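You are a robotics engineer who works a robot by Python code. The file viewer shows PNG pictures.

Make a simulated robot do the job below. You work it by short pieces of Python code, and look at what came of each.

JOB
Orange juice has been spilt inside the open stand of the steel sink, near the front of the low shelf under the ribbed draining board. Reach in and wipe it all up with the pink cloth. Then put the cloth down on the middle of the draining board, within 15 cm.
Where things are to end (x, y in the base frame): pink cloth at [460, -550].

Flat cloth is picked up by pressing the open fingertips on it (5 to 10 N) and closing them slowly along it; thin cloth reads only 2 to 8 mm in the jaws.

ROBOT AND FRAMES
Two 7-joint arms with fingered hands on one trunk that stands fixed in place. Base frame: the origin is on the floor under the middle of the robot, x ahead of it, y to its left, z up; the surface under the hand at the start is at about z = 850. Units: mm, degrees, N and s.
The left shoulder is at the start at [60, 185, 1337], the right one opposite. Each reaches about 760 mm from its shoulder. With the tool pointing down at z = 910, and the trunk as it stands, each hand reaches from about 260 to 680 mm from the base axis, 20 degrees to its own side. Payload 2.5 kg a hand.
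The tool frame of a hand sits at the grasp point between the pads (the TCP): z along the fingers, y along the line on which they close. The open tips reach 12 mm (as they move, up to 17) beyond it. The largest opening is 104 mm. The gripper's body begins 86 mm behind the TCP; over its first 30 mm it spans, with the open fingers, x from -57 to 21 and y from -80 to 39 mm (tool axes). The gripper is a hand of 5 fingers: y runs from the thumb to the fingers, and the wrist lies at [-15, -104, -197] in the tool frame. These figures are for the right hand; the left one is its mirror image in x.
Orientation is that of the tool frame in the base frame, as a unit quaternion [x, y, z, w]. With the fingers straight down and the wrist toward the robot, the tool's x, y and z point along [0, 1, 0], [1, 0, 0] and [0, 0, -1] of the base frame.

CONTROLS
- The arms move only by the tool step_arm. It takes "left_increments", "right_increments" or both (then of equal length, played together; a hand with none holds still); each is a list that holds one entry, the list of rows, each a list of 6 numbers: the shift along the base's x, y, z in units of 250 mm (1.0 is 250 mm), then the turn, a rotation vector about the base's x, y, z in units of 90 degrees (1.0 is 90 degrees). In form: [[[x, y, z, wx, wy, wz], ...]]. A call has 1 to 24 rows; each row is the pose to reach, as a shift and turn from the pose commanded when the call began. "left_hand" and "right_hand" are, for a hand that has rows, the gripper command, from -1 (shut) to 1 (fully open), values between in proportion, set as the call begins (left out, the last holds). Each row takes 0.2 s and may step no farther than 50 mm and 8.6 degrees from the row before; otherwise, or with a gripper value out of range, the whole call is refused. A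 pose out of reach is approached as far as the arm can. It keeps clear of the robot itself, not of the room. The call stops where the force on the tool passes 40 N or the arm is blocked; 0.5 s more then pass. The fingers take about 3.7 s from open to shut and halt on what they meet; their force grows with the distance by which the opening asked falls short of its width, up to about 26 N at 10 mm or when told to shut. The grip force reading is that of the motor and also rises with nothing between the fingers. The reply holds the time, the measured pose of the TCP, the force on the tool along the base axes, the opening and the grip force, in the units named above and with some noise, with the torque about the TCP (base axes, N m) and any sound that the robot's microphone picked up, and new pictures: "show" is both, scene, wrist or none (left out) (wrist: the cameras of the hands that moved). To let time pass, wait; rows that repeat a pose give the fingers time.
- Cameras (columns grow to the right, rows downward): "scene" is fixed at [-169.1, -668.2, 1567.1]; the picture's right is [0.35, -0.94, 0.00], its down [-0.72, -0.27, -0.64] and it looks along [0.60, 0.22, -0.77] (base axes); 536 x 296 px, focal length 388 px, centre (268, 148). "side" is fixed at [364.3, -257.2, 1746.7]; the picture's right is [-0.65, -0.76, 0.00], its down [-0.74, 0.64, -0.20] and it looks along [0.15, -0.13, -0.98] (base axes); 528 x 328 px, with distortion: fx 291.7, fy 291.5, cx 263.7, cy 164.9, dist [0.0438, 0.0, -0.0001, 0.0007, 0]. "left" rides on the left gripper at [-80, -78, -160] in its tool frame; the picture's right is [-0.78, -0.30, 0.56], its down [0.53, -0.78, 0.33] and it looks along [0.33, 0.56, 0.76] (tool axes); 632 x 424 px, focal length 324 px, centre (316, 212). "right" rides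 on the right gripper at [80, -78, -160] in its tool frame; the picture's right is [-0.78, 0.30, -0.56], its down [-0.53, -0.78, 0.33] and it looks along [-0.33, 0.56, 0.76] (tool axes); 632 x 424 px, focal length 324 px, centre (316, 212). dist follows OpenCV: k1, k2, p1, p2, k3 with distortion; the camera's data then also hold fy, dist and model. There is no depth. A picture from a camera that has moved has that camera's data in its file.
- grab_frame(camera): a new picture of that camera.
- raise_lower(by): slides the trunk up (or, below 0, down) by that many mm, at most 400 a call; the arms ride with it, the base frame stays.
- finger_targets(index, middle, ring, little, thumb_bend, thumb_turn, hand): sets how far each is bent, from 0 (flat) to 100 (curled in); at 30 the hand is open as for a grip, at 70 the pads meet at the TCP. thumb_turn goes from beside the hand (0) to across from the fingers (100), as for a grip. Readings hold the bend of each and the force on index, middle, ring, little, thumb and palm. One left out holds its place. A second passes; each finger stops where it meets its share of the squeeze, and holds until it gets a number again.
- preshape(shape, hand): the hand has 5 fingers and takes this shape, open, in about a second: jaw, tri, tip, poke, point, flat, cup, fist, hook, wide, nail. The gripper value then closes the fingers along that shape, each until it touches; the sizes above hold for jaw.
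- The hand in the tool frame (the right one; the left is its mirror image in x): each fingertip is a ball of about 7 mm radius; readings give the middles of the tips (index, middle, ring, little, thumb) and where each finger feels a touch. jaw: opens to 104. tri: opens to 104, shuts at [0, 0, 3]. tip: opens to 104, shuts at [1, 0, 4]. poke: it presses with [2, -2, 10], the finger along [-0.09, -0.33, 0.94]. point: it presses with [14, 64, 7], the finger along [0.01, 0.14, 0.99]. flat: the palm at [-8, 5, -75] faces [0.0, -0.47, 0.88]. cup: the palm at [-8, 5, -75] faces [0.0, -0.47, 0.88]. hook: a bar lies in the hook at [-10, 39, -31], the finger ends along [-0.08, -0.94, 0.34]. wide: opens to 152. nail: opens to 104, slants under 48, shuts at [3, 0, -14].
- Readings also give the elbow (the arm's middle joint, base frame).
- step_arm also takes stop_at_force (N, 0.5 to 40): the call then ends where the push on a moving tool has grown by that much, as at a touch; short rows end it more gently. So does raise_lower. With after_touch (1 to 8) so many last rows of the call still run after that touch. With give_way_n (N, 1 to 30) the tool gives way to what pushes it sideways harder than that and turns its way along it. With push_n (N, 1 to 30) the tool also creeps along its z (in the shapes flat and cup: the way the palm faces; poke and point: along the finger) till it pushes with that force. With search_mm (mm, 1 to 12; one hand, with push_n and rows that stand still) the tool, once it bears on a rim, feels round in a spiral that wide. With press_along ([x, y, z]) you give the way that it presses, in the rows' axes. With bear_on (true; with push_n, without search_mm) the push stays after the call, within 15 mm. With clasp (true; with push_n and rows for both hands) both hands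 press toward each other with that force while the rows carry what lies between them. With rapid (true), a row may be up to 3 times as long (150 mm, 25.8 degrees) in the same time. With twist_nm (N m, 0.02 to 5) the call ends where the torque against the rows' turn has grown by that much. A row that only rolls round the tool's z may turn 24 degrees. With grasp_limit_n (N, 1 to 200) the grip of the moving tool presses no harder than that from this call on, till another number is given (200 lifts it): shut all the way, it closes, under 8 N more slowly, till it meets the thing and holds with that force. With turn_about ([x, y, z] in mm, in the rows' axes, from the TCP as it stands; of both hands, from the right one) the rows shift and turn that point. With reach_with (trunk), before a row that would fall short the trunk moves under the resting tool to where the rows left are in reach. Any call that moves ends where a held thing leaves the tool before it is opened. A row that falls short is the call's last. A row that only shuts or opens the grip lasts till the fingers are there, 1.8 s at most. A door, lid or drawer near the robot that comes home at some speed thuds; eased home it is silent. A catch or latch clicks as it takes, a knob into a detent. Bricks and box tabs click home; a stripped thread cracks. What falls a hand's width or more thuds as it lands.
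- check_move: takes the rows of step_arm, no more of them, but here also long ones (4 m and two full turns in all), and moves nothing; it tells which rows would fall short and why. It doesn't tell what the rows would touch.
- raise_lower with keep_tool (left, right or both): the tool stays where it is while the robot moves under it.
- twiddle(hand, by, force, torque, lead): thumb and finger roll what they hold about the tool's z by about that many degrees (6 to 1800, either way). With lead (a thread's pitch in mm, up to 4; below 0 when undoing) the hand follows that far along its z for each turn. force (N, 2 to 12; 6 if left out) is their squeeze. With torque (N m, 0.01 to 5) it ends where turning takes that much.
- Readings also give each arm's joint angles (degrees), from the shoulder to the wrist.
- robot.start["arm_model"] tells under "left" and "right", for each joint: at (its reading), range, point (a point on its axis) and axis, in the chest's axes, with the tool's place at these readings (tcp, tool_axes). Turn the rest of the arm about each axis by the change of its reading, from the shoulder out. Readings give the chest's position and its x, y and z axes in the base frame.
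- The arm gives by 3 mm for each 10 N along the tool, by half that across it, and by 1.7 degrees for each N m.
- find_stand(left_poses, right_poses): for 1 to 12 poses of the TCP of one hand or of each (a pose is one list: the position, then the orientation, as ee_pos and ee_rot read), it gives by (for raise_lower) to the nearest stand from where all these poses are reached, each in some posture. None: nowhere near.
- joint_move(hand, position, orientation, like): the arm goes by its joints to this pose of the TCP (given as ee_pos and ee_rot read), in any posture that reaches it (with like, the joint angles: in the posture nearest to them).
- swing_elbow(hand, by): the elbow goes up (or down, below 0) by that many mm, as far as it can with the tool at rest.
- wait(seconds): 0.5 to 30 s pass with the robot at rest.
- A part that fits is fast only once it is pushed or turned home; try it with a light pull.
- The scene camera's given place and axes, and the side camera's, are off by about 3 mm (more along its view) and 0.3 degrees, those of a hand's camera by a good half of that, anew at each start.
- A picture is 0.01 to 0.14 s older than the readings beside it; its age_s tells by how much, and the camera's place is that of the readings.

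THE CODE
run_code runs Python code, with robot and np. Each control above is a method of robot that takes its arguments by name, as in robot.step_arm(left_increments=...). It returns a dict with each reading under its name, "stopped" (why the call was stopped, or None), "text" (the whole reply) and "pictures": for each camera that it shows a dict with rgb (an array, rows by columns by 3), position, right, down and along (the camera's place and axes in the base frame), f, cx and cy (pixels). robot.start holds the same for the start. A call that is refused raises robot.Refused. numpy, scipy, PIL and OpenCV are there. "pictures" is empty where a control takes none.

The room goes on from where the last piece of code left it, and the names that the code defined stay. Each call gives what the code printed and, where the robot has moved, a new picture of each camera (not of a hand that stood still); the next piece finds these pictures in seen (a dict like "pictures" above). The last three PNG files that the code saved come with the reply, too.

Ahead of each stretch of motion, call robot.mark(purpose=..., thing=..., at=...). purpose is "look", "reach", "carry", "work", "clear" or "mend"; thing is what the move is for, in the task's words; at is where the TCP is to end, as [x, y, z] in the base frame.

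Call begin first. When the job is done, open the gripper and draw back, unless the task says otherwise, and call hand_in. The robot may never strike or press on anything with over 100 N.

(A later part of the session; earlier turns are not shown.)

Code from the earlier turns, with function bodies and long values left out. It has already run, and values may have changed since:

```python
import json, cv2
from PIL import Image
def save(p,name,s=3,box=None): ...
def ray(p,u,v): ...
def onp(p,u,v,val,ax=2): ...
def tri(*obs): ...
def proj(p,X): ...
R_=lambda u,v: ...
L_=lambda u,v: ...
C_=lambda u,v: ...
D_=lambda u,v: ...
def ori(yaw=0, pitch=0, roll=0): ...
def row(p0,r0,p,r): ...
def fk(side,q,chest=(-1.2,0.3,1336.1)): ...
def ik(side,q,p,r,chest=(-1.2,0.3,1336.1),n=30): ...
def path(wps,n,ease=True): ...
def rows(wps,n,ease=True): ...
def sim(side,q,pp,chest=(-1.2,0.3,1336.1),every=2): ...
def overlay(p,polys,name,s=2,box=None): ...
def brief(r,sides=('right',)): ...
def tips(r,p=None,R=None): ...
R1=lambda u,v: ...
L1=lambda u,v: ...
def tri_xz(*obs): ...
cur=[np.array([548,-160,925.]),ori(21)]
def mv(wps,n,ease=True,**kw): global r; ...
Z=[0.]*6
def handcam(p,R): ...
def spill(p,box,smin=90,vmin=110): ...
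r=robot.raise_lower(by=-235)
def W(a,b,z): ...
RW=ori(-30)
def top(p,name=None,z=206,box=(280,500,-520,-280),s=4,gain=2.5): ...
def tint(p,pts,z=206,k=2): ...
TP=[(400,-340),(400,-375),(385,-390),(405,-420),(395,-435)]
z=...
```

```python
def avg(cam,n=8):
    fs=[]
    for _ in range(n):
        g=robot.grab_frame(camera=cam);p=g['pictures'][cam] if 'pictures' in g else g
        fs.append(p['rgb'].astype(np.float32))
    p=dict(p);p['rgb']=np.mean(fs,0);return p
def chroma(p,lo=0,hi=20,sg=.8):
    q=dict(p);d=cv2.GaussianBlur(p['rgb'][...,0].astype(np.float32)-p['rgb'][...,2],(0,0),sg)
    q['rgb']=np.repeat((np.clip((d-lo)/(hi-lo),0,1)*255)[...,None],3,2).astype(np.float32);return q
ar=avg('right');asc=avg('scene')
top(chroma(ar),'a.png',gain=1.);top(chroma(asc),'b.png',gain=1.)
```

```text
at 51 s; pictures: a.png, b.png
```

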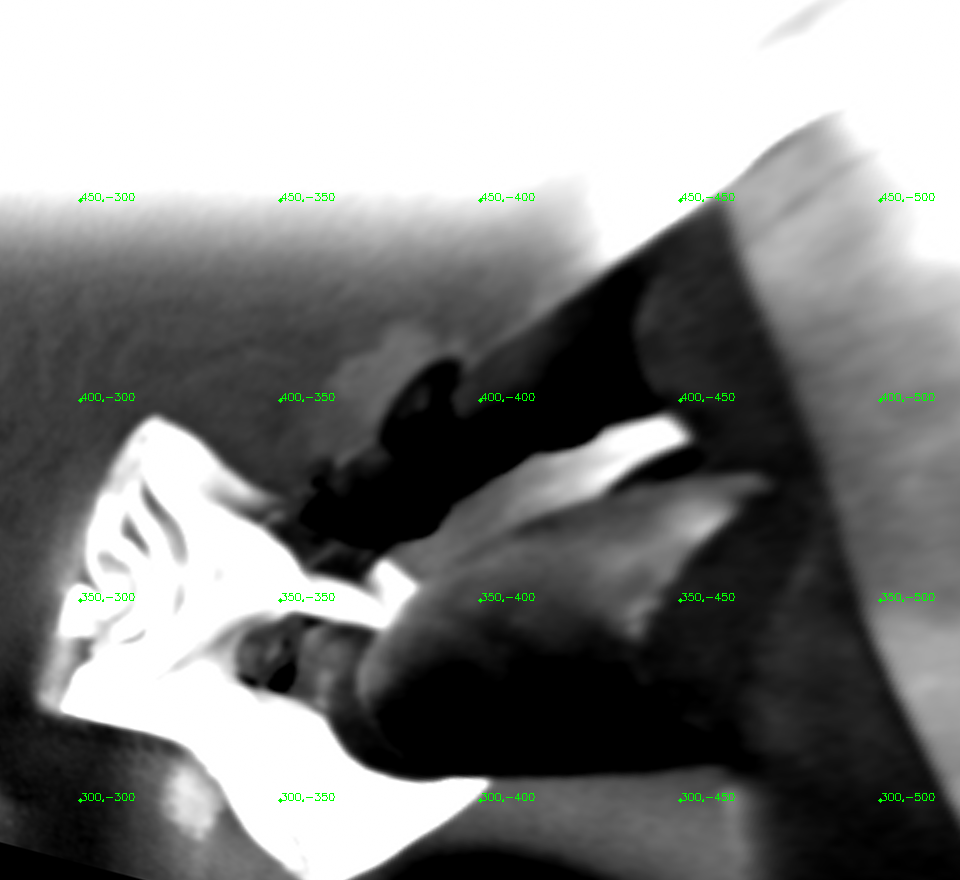

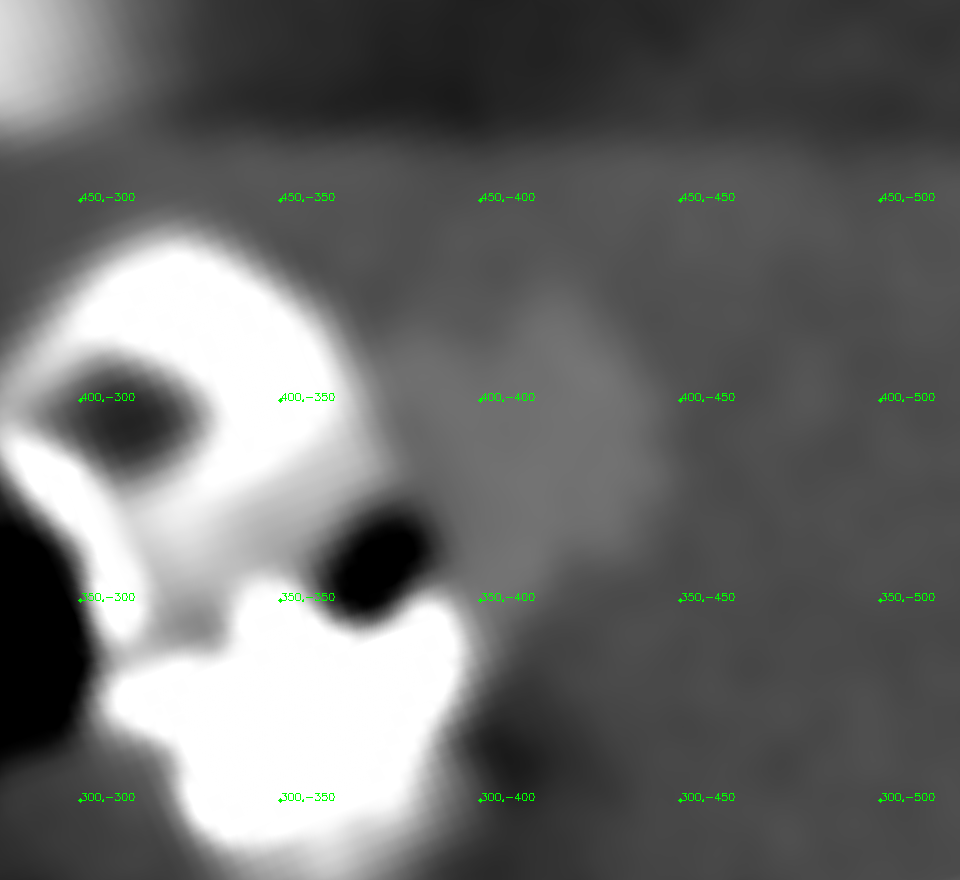

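```python
z=cur[0][2]
robot.mark(purpose='work',thing='orange juice',at=W(-28,-58,z).round().tolist())
mv([(W(24,5,z),RW),(W(24,55,z),RW),(W(16,68,z),RW),(W(8,55,z),RW),(W(8,0,z),RW),(W(8,-48,z),RW),(W(0,-60,z),RW)],23,ease=False,push_n=8)
if not r['stopped']:
    z=cur[0][2]
    mv([(W(-8,-48,z),RW),(W(-8,5,z),RW),(W(-8,55,z),RW),(W(-16,68,z),RW),(W(-25,55,z),RW),(W(-26,0,z),RW),(W(-28,-58,z),RW)],24,ease=False,push_n=8,show='both')
    ar=avg('right');asc=avg('scene')
    top(chroma(ar),'a.png',gain=1.);top(chroma(asc),'b.png',gain=1.);print(tint(ar,TP))
```

```text
stopped: None t 55.6 chest [-1.0, 0.8, 700.5]
{'ee_pos': [336.0, -363.8, 228.5], 'ee_rot': [0.867, 0.498, 0.004, 0.003], 'contact_force': [2.4, -0.1, 7.9], 'moment': [0.0, 0.03, 0.0], 'finger_gap': 0.0, 'grasp_force': 26.1, 'shape': 'jaw', 'bend': [70.0, 68.0, 71.0, 72.0, 65.0, 100.0], 'finger forces': [0.1, 0.0, 0.0, 0.1, 0.0, 0.0], 'fingertips': [[7.4, 3.7, 3.8], [-5.5, 6.0, 6.1], [-28.6, 0.8, 1.1], [-41.7, 1.8, -12.2], [-4.1, -18.0, 4.0]], 'joint angles': [-20.8, 13.3, 19.0, 104.5, 6.8, -52.4, 20.1], 'elbow': [-15.4, -253.0, 451.4]}
{"right joints allow a turn about the tool's z of": [30.0, -200.0], 'trunk travel left (down, up)': [-97.0, 843.0]}
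stopped: None t 60.9 chest [-1.0, 0.8, 700.5]
{'ee_pos': [321.3, -392.3, 228.7], 'ee_rot': [0.867, 0.499, 0.004, 0.005], 'contact_force': [2.6, -0.8, 8.7], 'moment': [-0.05, 0.01, 0.0], 'finger_gap': 0.0, 'grasp_force': 25.7, 'shape': 'jaw', 'bend': [70.0, 68.0, 71.0, 72.0, 65.0, 100.0], 'finger forces': [0.1, 0.0, 0.0, 0.0, 0.0, 0.0], 'fingertips': [[7.4, 3.7, 3.8], [-5.5, 6.0, 6.1], [-28.6, 0.8, 1.1], [-41.7, 1.8, -12.2], [-4.1, -18.0, 4.0]], 'joint angles': [-23.1, 16.6, 22.3, 102.9, 12.7, -50.1, 17.3], 'elbow': [-24.0, -266.9, 458.3]}
{"right joints allow a turn about the tool's z of": [40.0, -190.0], 'trunk travel left (down, up)': [-97.0, 843.0]}
[6.3, 6.6, 5.5, 8.3, 6.0]
at 61 s; pictures: scene, right, side, a.png, b.png
```

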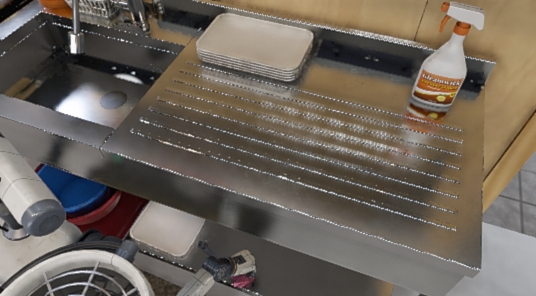

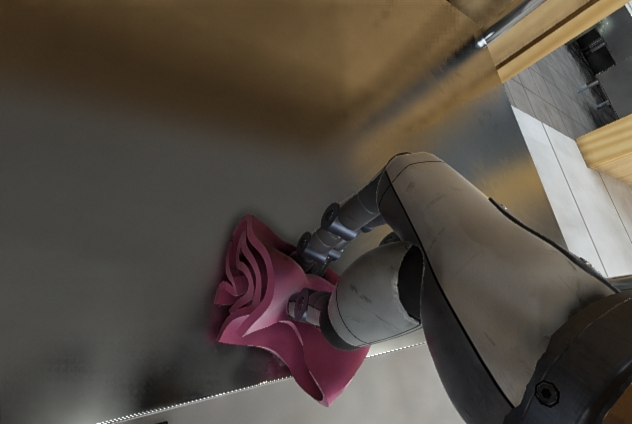

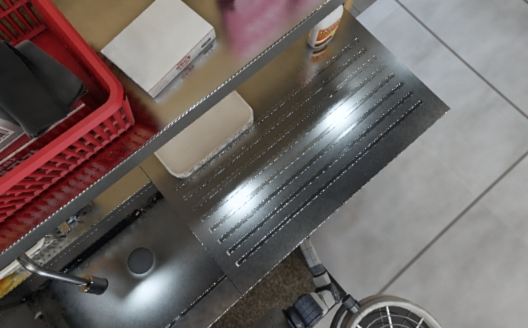

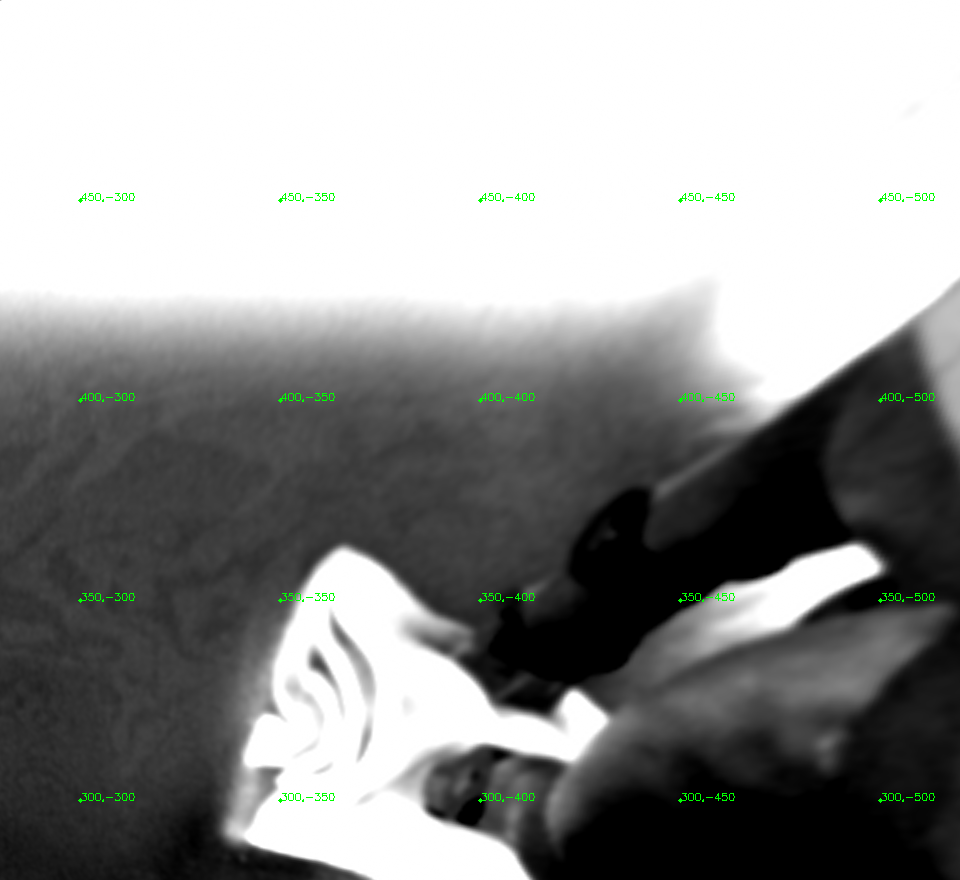

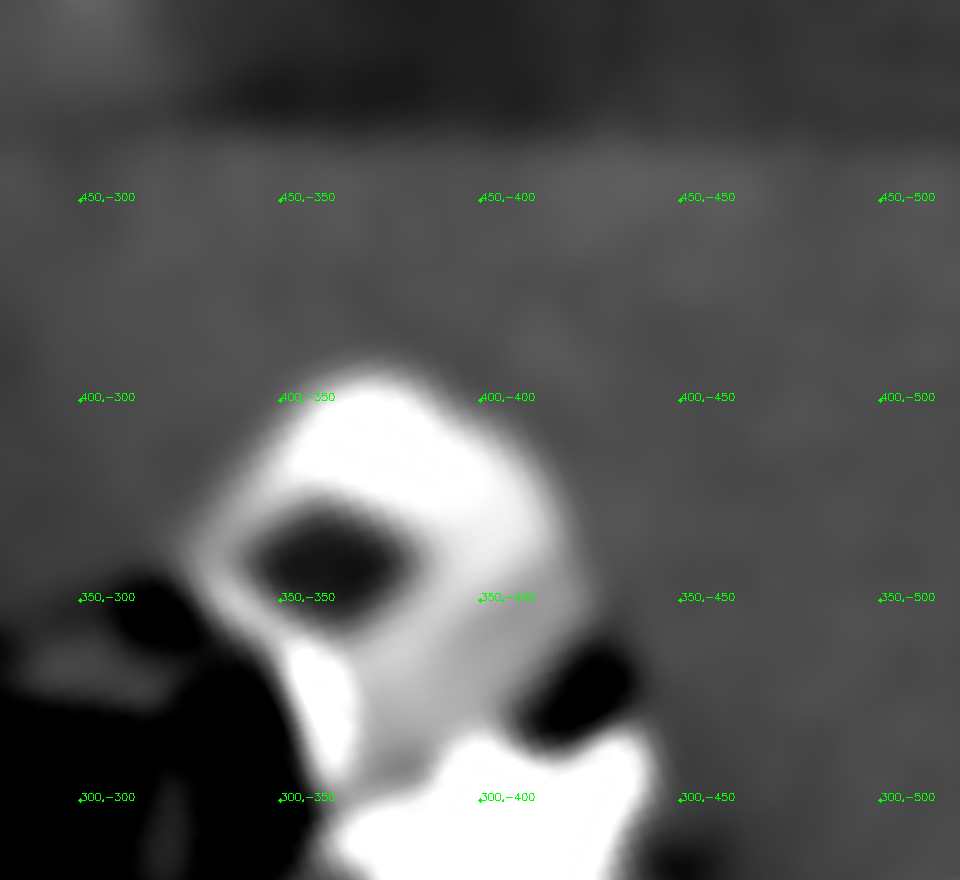

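```python
w=[(cur[0],cur[1]),([312,-397,265],RW),([240,-440,305],ori(-34)),([140,-486,315],ori(-40))]
c=robot.check_move(right_increments=[rows(w,9)]);print(c['text'])
if 'every row is in reach' in c['text']:
    robot.mark(purpose='carry',thing='pink cloth',at=[140,-486,315])
    mv(w[1:],9,show='both')
    ar=avg('right');asc=avg('scene')
    top(chroma(ar),'a.png',gain=1.,box=(250,500,-540,-260));top(chroma(asc),'b.png',gain=1.,box=(250,500,-540,-260));top(ar,'c.png',box=(250,500,-540,-260))
```

```text
every row is in reach
right fingertips at the last pose, as now bent (base frame): [[144.0, -481.0, 305.0], [138.0, -493.0, 303.0], [119.0, -506.0, 308.0], [111.0, -518.0, 321.0], [120.0, -476.0, 305.0]]
stopped: None t 63.2 chest [-0.8, 0.6, 700.1]
{'ee_pos': [136.8, -485.5, 309.0], 'ee_rot': [0.906, 0.424, 0.002, 0.002], 'contact_force': [0.8, 0.6, -0.4], 'moment': [-0.02, 0.02, 0.07], 'finger_gap': 0.0, 'grasp_force': 25.8, 'shape': 'jaw', 'bend': [70.0, 68.0, 71.0, 72.0, 65.0, 100.0], 'finger forces': [0.0, 0.1, 0.0, 0.0, 0.1, 0.0], 'fingertips': [[5.7, 3.3, 3.8], [-5.5, 6.0, 6.1], [-28.6, 0.8, 1.1], [-41.7, 1.8, -12.2], [-6.1, -17.2, 4.2]], 'joint angles': [-55.6, 12.7, 54.2, 116.4, 46.6, -47.2, 2.7], 'elbow': [-148.3, -261.3, 544.3]}
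{"right joints allow a turn about the tool's z of": [250.0, -200.0], 'trunk travel left (down, up)': [-97.0, 843.0]}
at 63 s; pictures: scene, right, side, a.png, b.png, c.png
```

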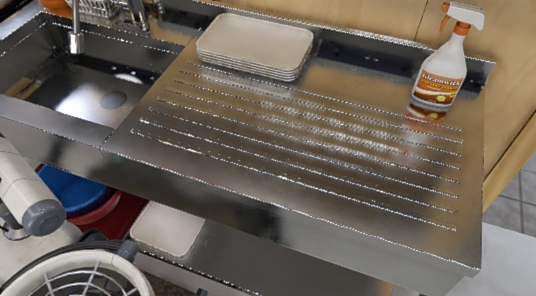

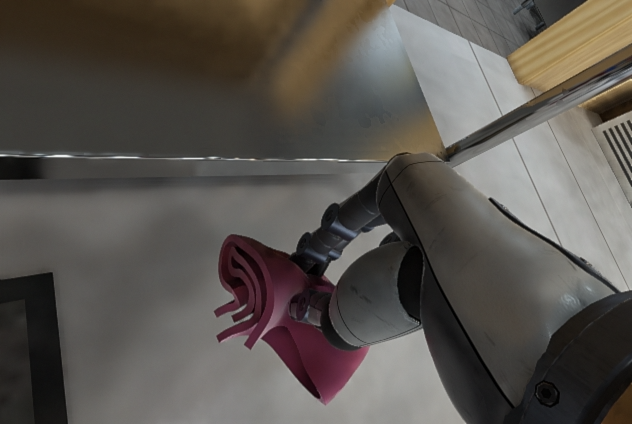

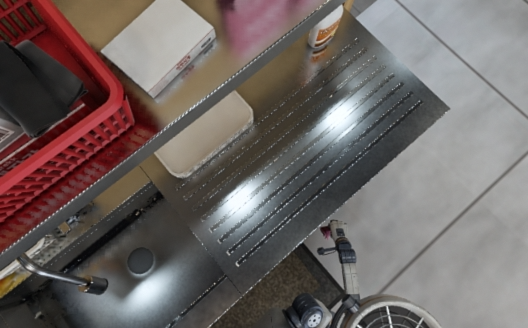

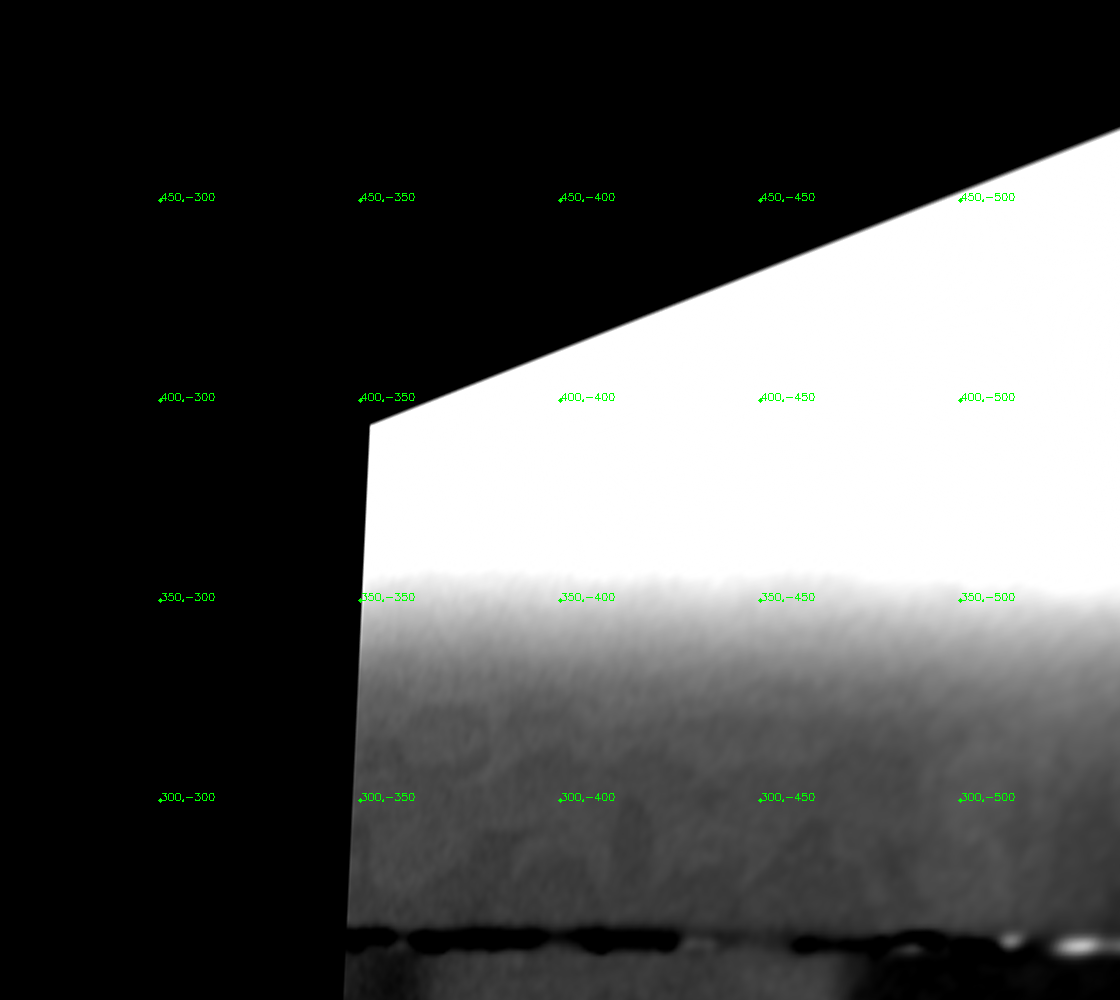

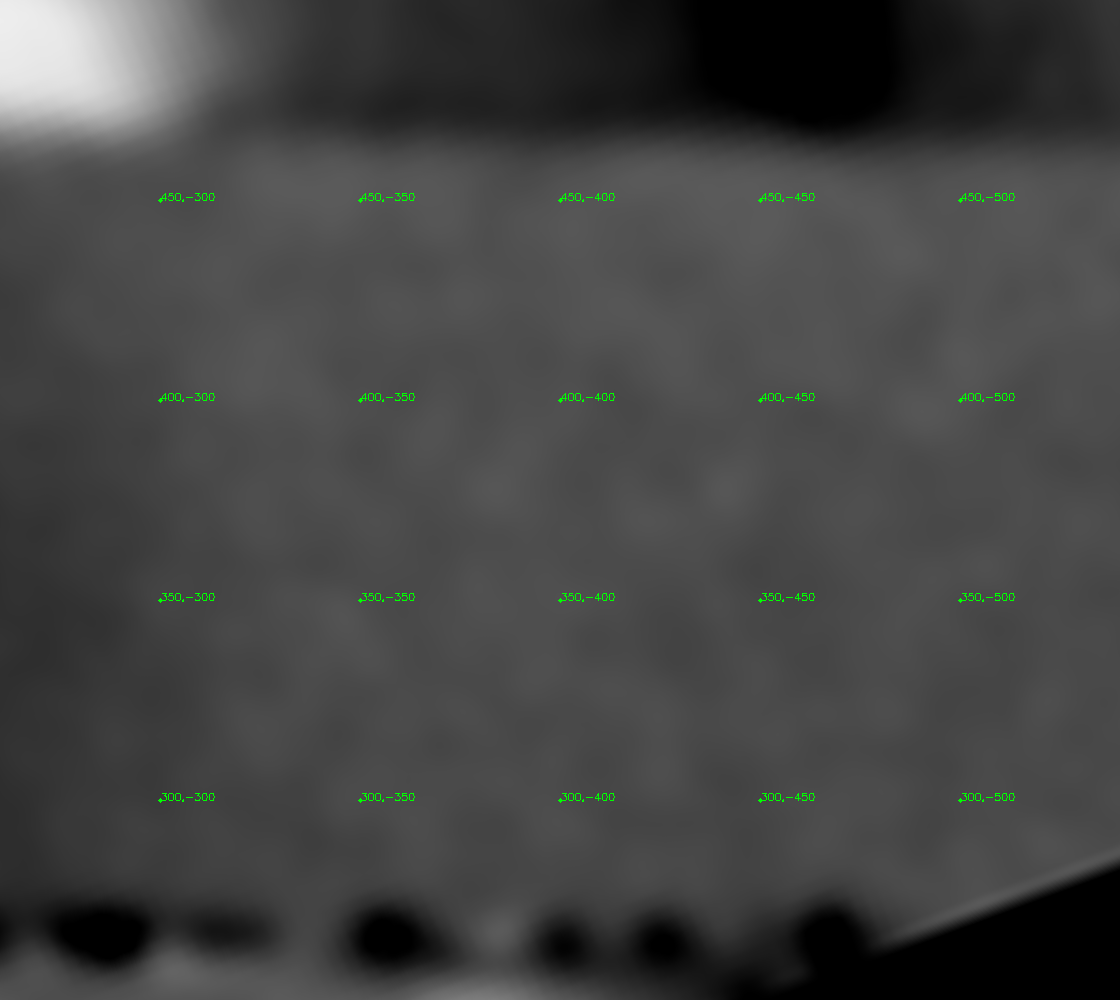

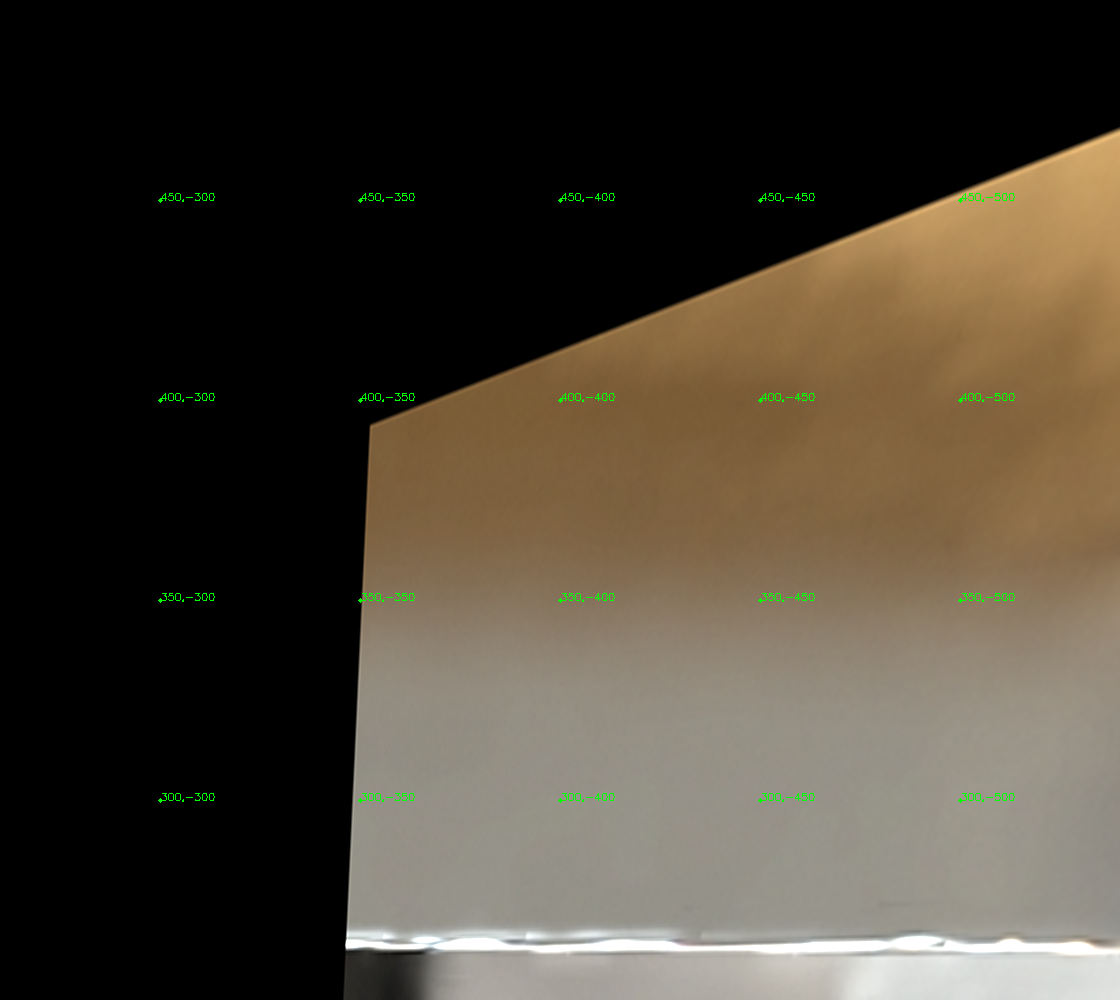

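```python
robot.mark(purpose='carry',thing='pink cloth',at=[463,-550,877])
r=robot.raise_lower(by=400);print(r['stopped'],r['right_ee_pos'])
g=robot.grab_frame(camera='right');g=g['pictures']['right'] if 'pictures' in g else g;save(g,'a.png',2)
if not r['stopped']:
    r=robot.raise_lower(by=220);brief(r)
cur[0]=np.array(r['right_ee_pos'])
w=[(cur[0],cur[1]),([340,-528,928],ori(-40)),([463,-550,897],ori(-40))]
c=robot.check_move(right_increments=[rows(w,10)+[row(cur[0],cur[1],[463,-550,868],ori(-40))]]);print(c['text'])
if not r['stopped'] and 'every row is in reach' in c['text']:
    mv(w[1:],10,show='both')
```

```text
None [138.6, -485.7, 708.6]
stopped: None t 72.1 chest [-1.0, -0.1, 1321.8]
{'ee_pos': [136.5, -485.7, 929.0], 'ee_rot': [0.907, 0.422, 0.001, 0.002], 'contact_force': [0.4, -0.7, -1.1], 'moment': [0.01, -0.03, 0.07], 'finger_gap': 0.0, 'grasp_force': 25.8, 'shape': 'jaw', 'bend': [70.0, 68.0, 71.0, 72.0, 65.0, 100.0], 'finger forces': [0.0, 0.0, 0.0, 0.1, 0.0, 0.0], 'fingertips': [[5.7, 3.3, 3.8], [-5.5, 6.0, 6.1], [-28.6, 0.8, 1.1], [-41.7, 1.8, -12.2], [-6.1, -17.2, 4.2]], 'joint angles': [-55.5, 12.6, 54.1, 116.2, 46.5, -47.0, 2.7], 'elbow': [-145.3, -260.3, 1165.3]}
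{'trunk travel left (down, up)': [-717.0, 223.0]}
every row is in reach
right fingertips at the last pose, as now bent (base frame): [[470.0, -548.0, 864.0], [465.0, -559.0, 862.0], [446.0, -572.0, 867.0], [438.0, -584.0, 880.0], [446.0, -544.0, 864.0]]
stopped: None t 74.5 chest [-0.8, 0.0, 1321.9]
{'ee_pos': [463.3, -551.5, 897.3], 'ee_rot': [0.906, 0.423, -0.003, -0.002], 'contact_force': [0.3, -0.3, 0.3], 'moment': [0.0, -0.02, 0.05], 'finger_gap': 0.0, 'grasp_force': 26.4, 'shape': 'jaw', 'bend': [70.0, 68.0, 71.0, 72.0, 65.0, 100.0], 'finger forces': [0.0, 0.1, 0.1, 0.0, 0.0, 0.1], 'fingertips': [[5.7, 3.3, 3.8], [-5.5, 6.0, 6.1], [-28.6, 0.8, 1.1], [-41.7, 1.8, -12.2], [-6.1, -17.2, 4.2]], 'joint angles': [22.8, 36.9, 14.0, 50.5, 20.1, -49.3, 10.3], 'elbow': [161.2, -349.2, 1133.2]}
{"right joints allow a turn about the tool's z of": [50.0, -30.0], 'trunk travel left (down, up)': [-717.0, 223.0]}
at 75 s; pictures: scene, right, left, side, a.png
```

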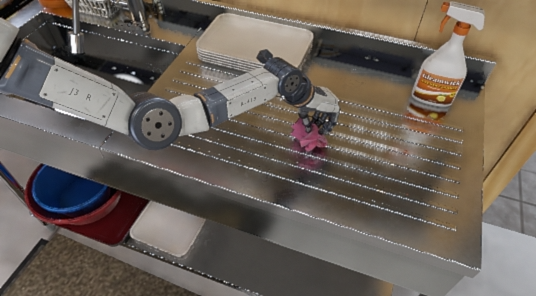

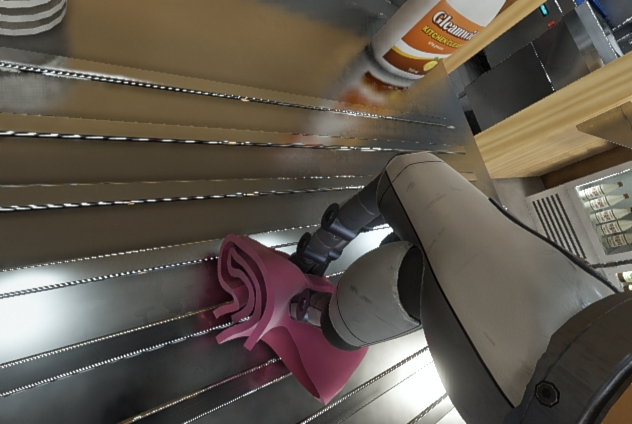

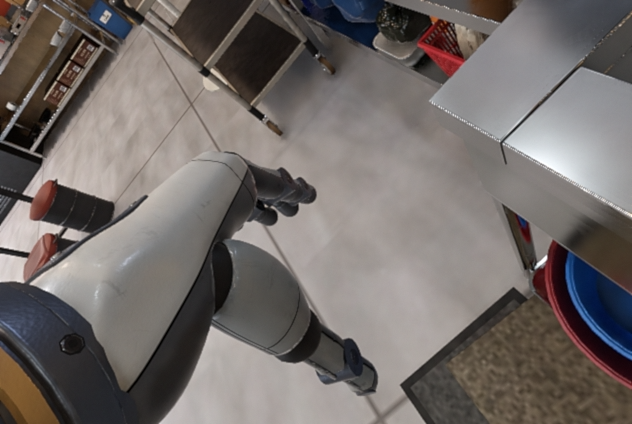

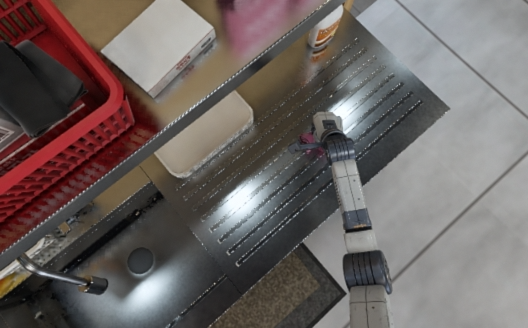

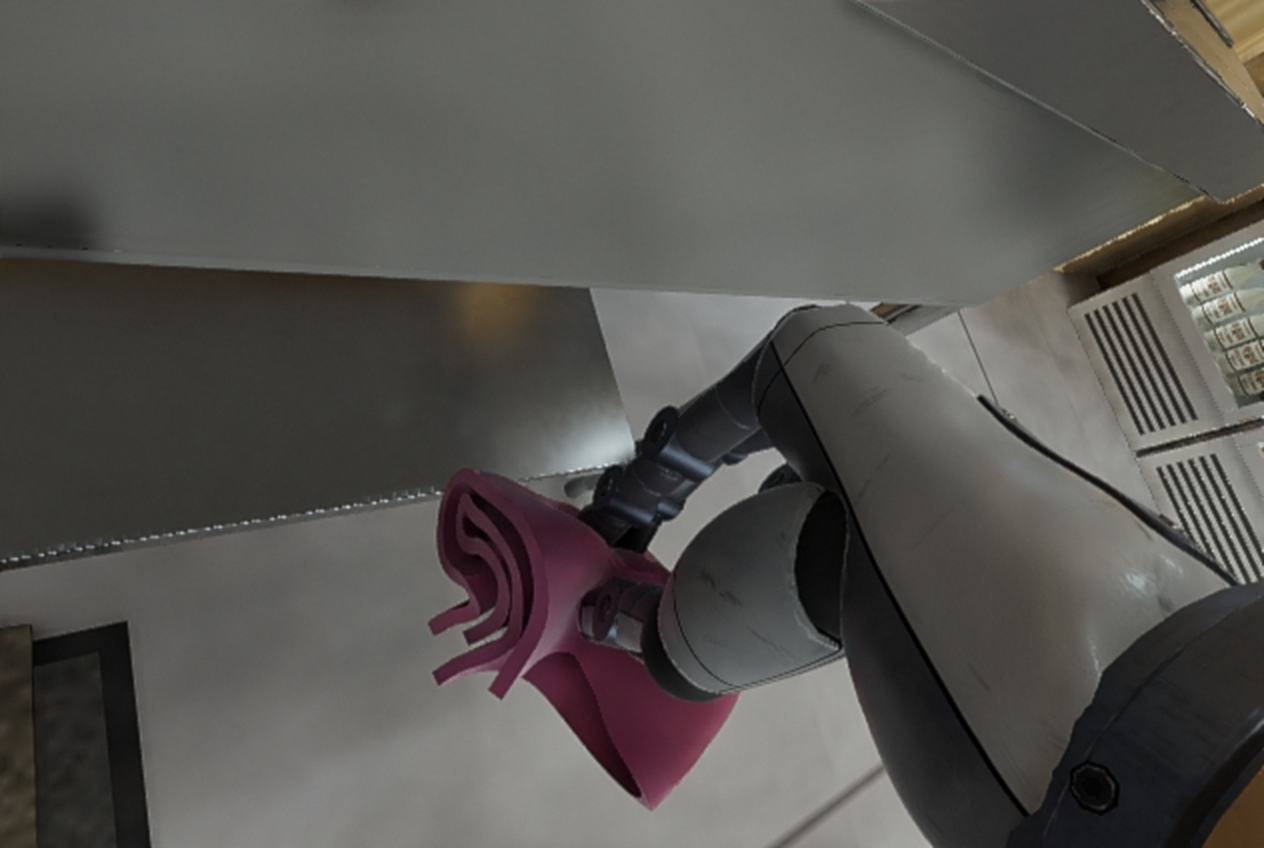

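```python
mv([([463,-550,877],ori(-40))],5,ease=False,stop_at_force=3)
robot.mark(purpose='clear',thing='pink cloth',at=[370,-460,1020])
r=robot.step_arm(right_increments=[[Z]],right_hand=1);brief(r)
p=cur[0].copy()
mv([(p+[-3,3,50],ori(-40)),([370,-460,1020],ori(-35))],8,show='both')
def pink(p,box):
    hsv=cv2.cvtColor(p['rgb'],cv2.COLOR_RGB2HSV);m=(hsv[...,0]>155)&(hsv[...,1]>100)&(hsv[...,2]>80)
    k=np.zeros_like(m);k[box[1]:box[3],box[0]:box[2]]=1;v,u=np.nonzero(m&k);return onp(p,u.mean()+.5,v.mean()+.5,865).round(),len(u)
print(pink(r['pictures']['scene'],(250,90,380,190)))
save(r['pictures']['scene'],'a.png',3)
```

```text
stopped: None t 75.9 chest [-1.1, 0.3, 1322.0]
{'ee_pos': [462.0, -550.2, 877.6], 'ee_rot': [0.906, 0.423, -0.001, -0.001], 'contact_force': [-0.1, 0.1, 2.4], 'moment': [-0.03, 0.0, 0.02], 'finger_gap': 0.0, 'grasp_force': 26.3, 'shape': 'jaw', 'bend': [70.0, 68.0, 71.0, 72.0, 65.0, 100.0], 'finger forces': [0.1, 0.1, 0.0, 0.0, 0.0, 0.0], 'fingertips': [[5.7, 3.3, 3.8], [-5.5, 6.0, 6.1], [-28.6, 0.8, 1.1], [-41.7, 1.8, -12.2], [-6.1, -17.2, 4.2]], 'joint angles': [24.0, 35.9, 13.3, 45.4, 19.9, -44.9, 9.3], 'elbow': [166.6, -346.1, 1132.9]}
{"right joints allow a turn about the tool's z of": [50.0, -20.0], 'trunk travel left (down, up)': [-717.0, 223.0]}
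stopped: None t 77.2 chest [-0.9, 0.0, 1321.9]
{'ee_pos': [462.6, -549.1, 876.8], 'ee_rot': [0.907, 0.421, 0.0, -0.001], 'contact_force': [-0.8, 0.3, 0.0], 'mean force': [0.01, 0.09, 0.88], 'moment': [0.0, 0.01, -0.01], 'finger_gap': 103.9, 'grasp_force': 0.1, 'shape': 'jaw', 'bend': [30.0, 30.0, 30.0, 31.0, 27.0, 97.0], 'finger forces': [0.0, 0.0, 0.1, 0.1, 0.0, 0.1], 'fingertips': [[5.6, 59.3, 3.8], [-10.9, 59.6, 4.0], [-28.3, 60.3, 0.2], [-42.9, 56.7, -18.7], [1.3, -61.2, 0.8]], 'joint angles': [24.0, 35.8, 13.3, 45.4, 19.8, -44.8, 9.3], 'elbow': [166.6, -346.1, 1132.9]}
{"right joints allow a turn about the tool's z of": [50.0, -20.0], 'trunk travel left (down, up)': [-717.0, 223.0]}
stopped: None t 79.3 chest [-0.9, 0.0, 1321.9]
{'ee_pos': [371.2, -460.6, 1021.4], 'ee_rot': [0.888, 0.461, 0.0, 0.0], 'contact_force': [0.1, -0.9, -0.3], 'moment': [-0.01, -0.01, 0.0], 'finger_gap': 103.6, 'grasp_force': 0.1, 'shape': 'jaw', 'bend': [30.0, 30.0, 30.0, 31.0, 28.0, 97.0], 'finger forces': [0.0, 0.0, 0.1, 0.0, 0.1, 0.0], 'fingertips': [[6.2, 58.1, 3.4], [-10.9, 59.6, 4.0], [-28.3, 60.3, 0.2], [-42.9, 56.7, -18.7], [-0.2, -60.3, 1.1]], 'joint angles': [-7.7, 35.8, 31.7, 111.7, 25.8, -83.7, 20.7], 'elbow': [45.8, -351.1, 1107.6]}
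{"right joints allow a turn about the tool's z of": [180.0, -180.0], 'trunk travel left (down, up)': [-717.0, 223.0]}
(array([ 440., -533.,  865.]), 1148)
at 79 s; pictures: scene, right, side, a.png
```

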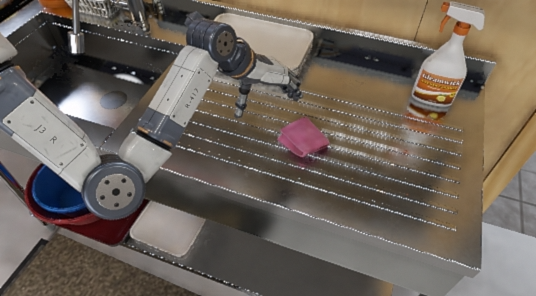

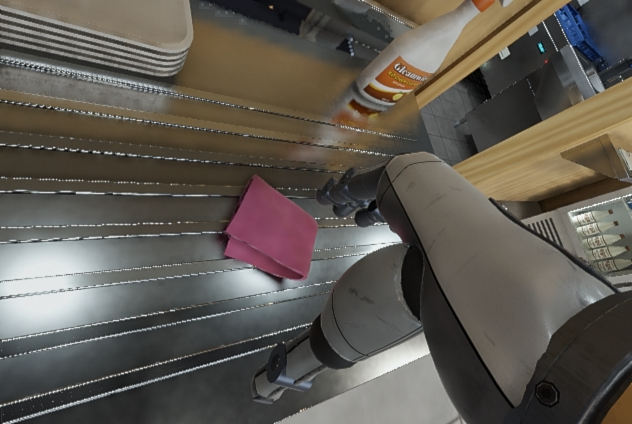

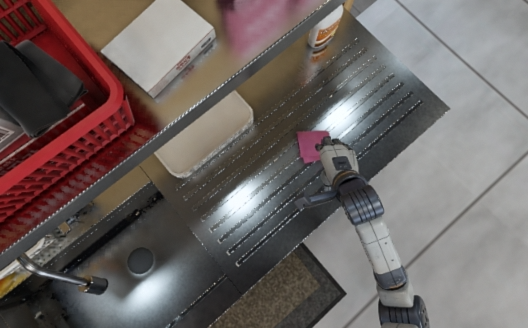

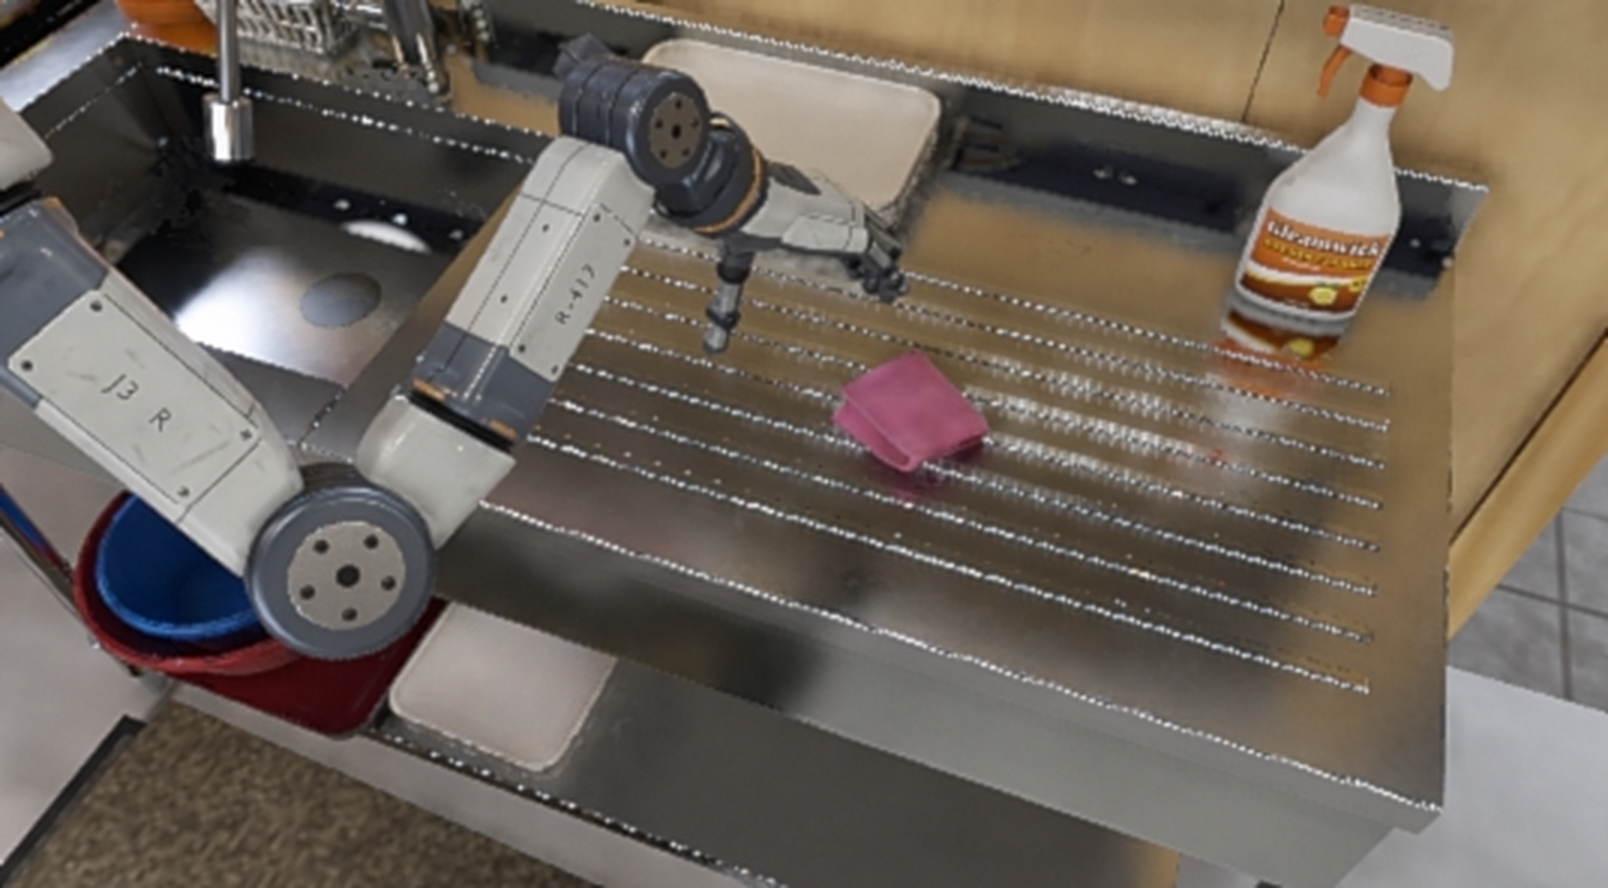

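Request:
hand_in()

```text
Handed in.
```

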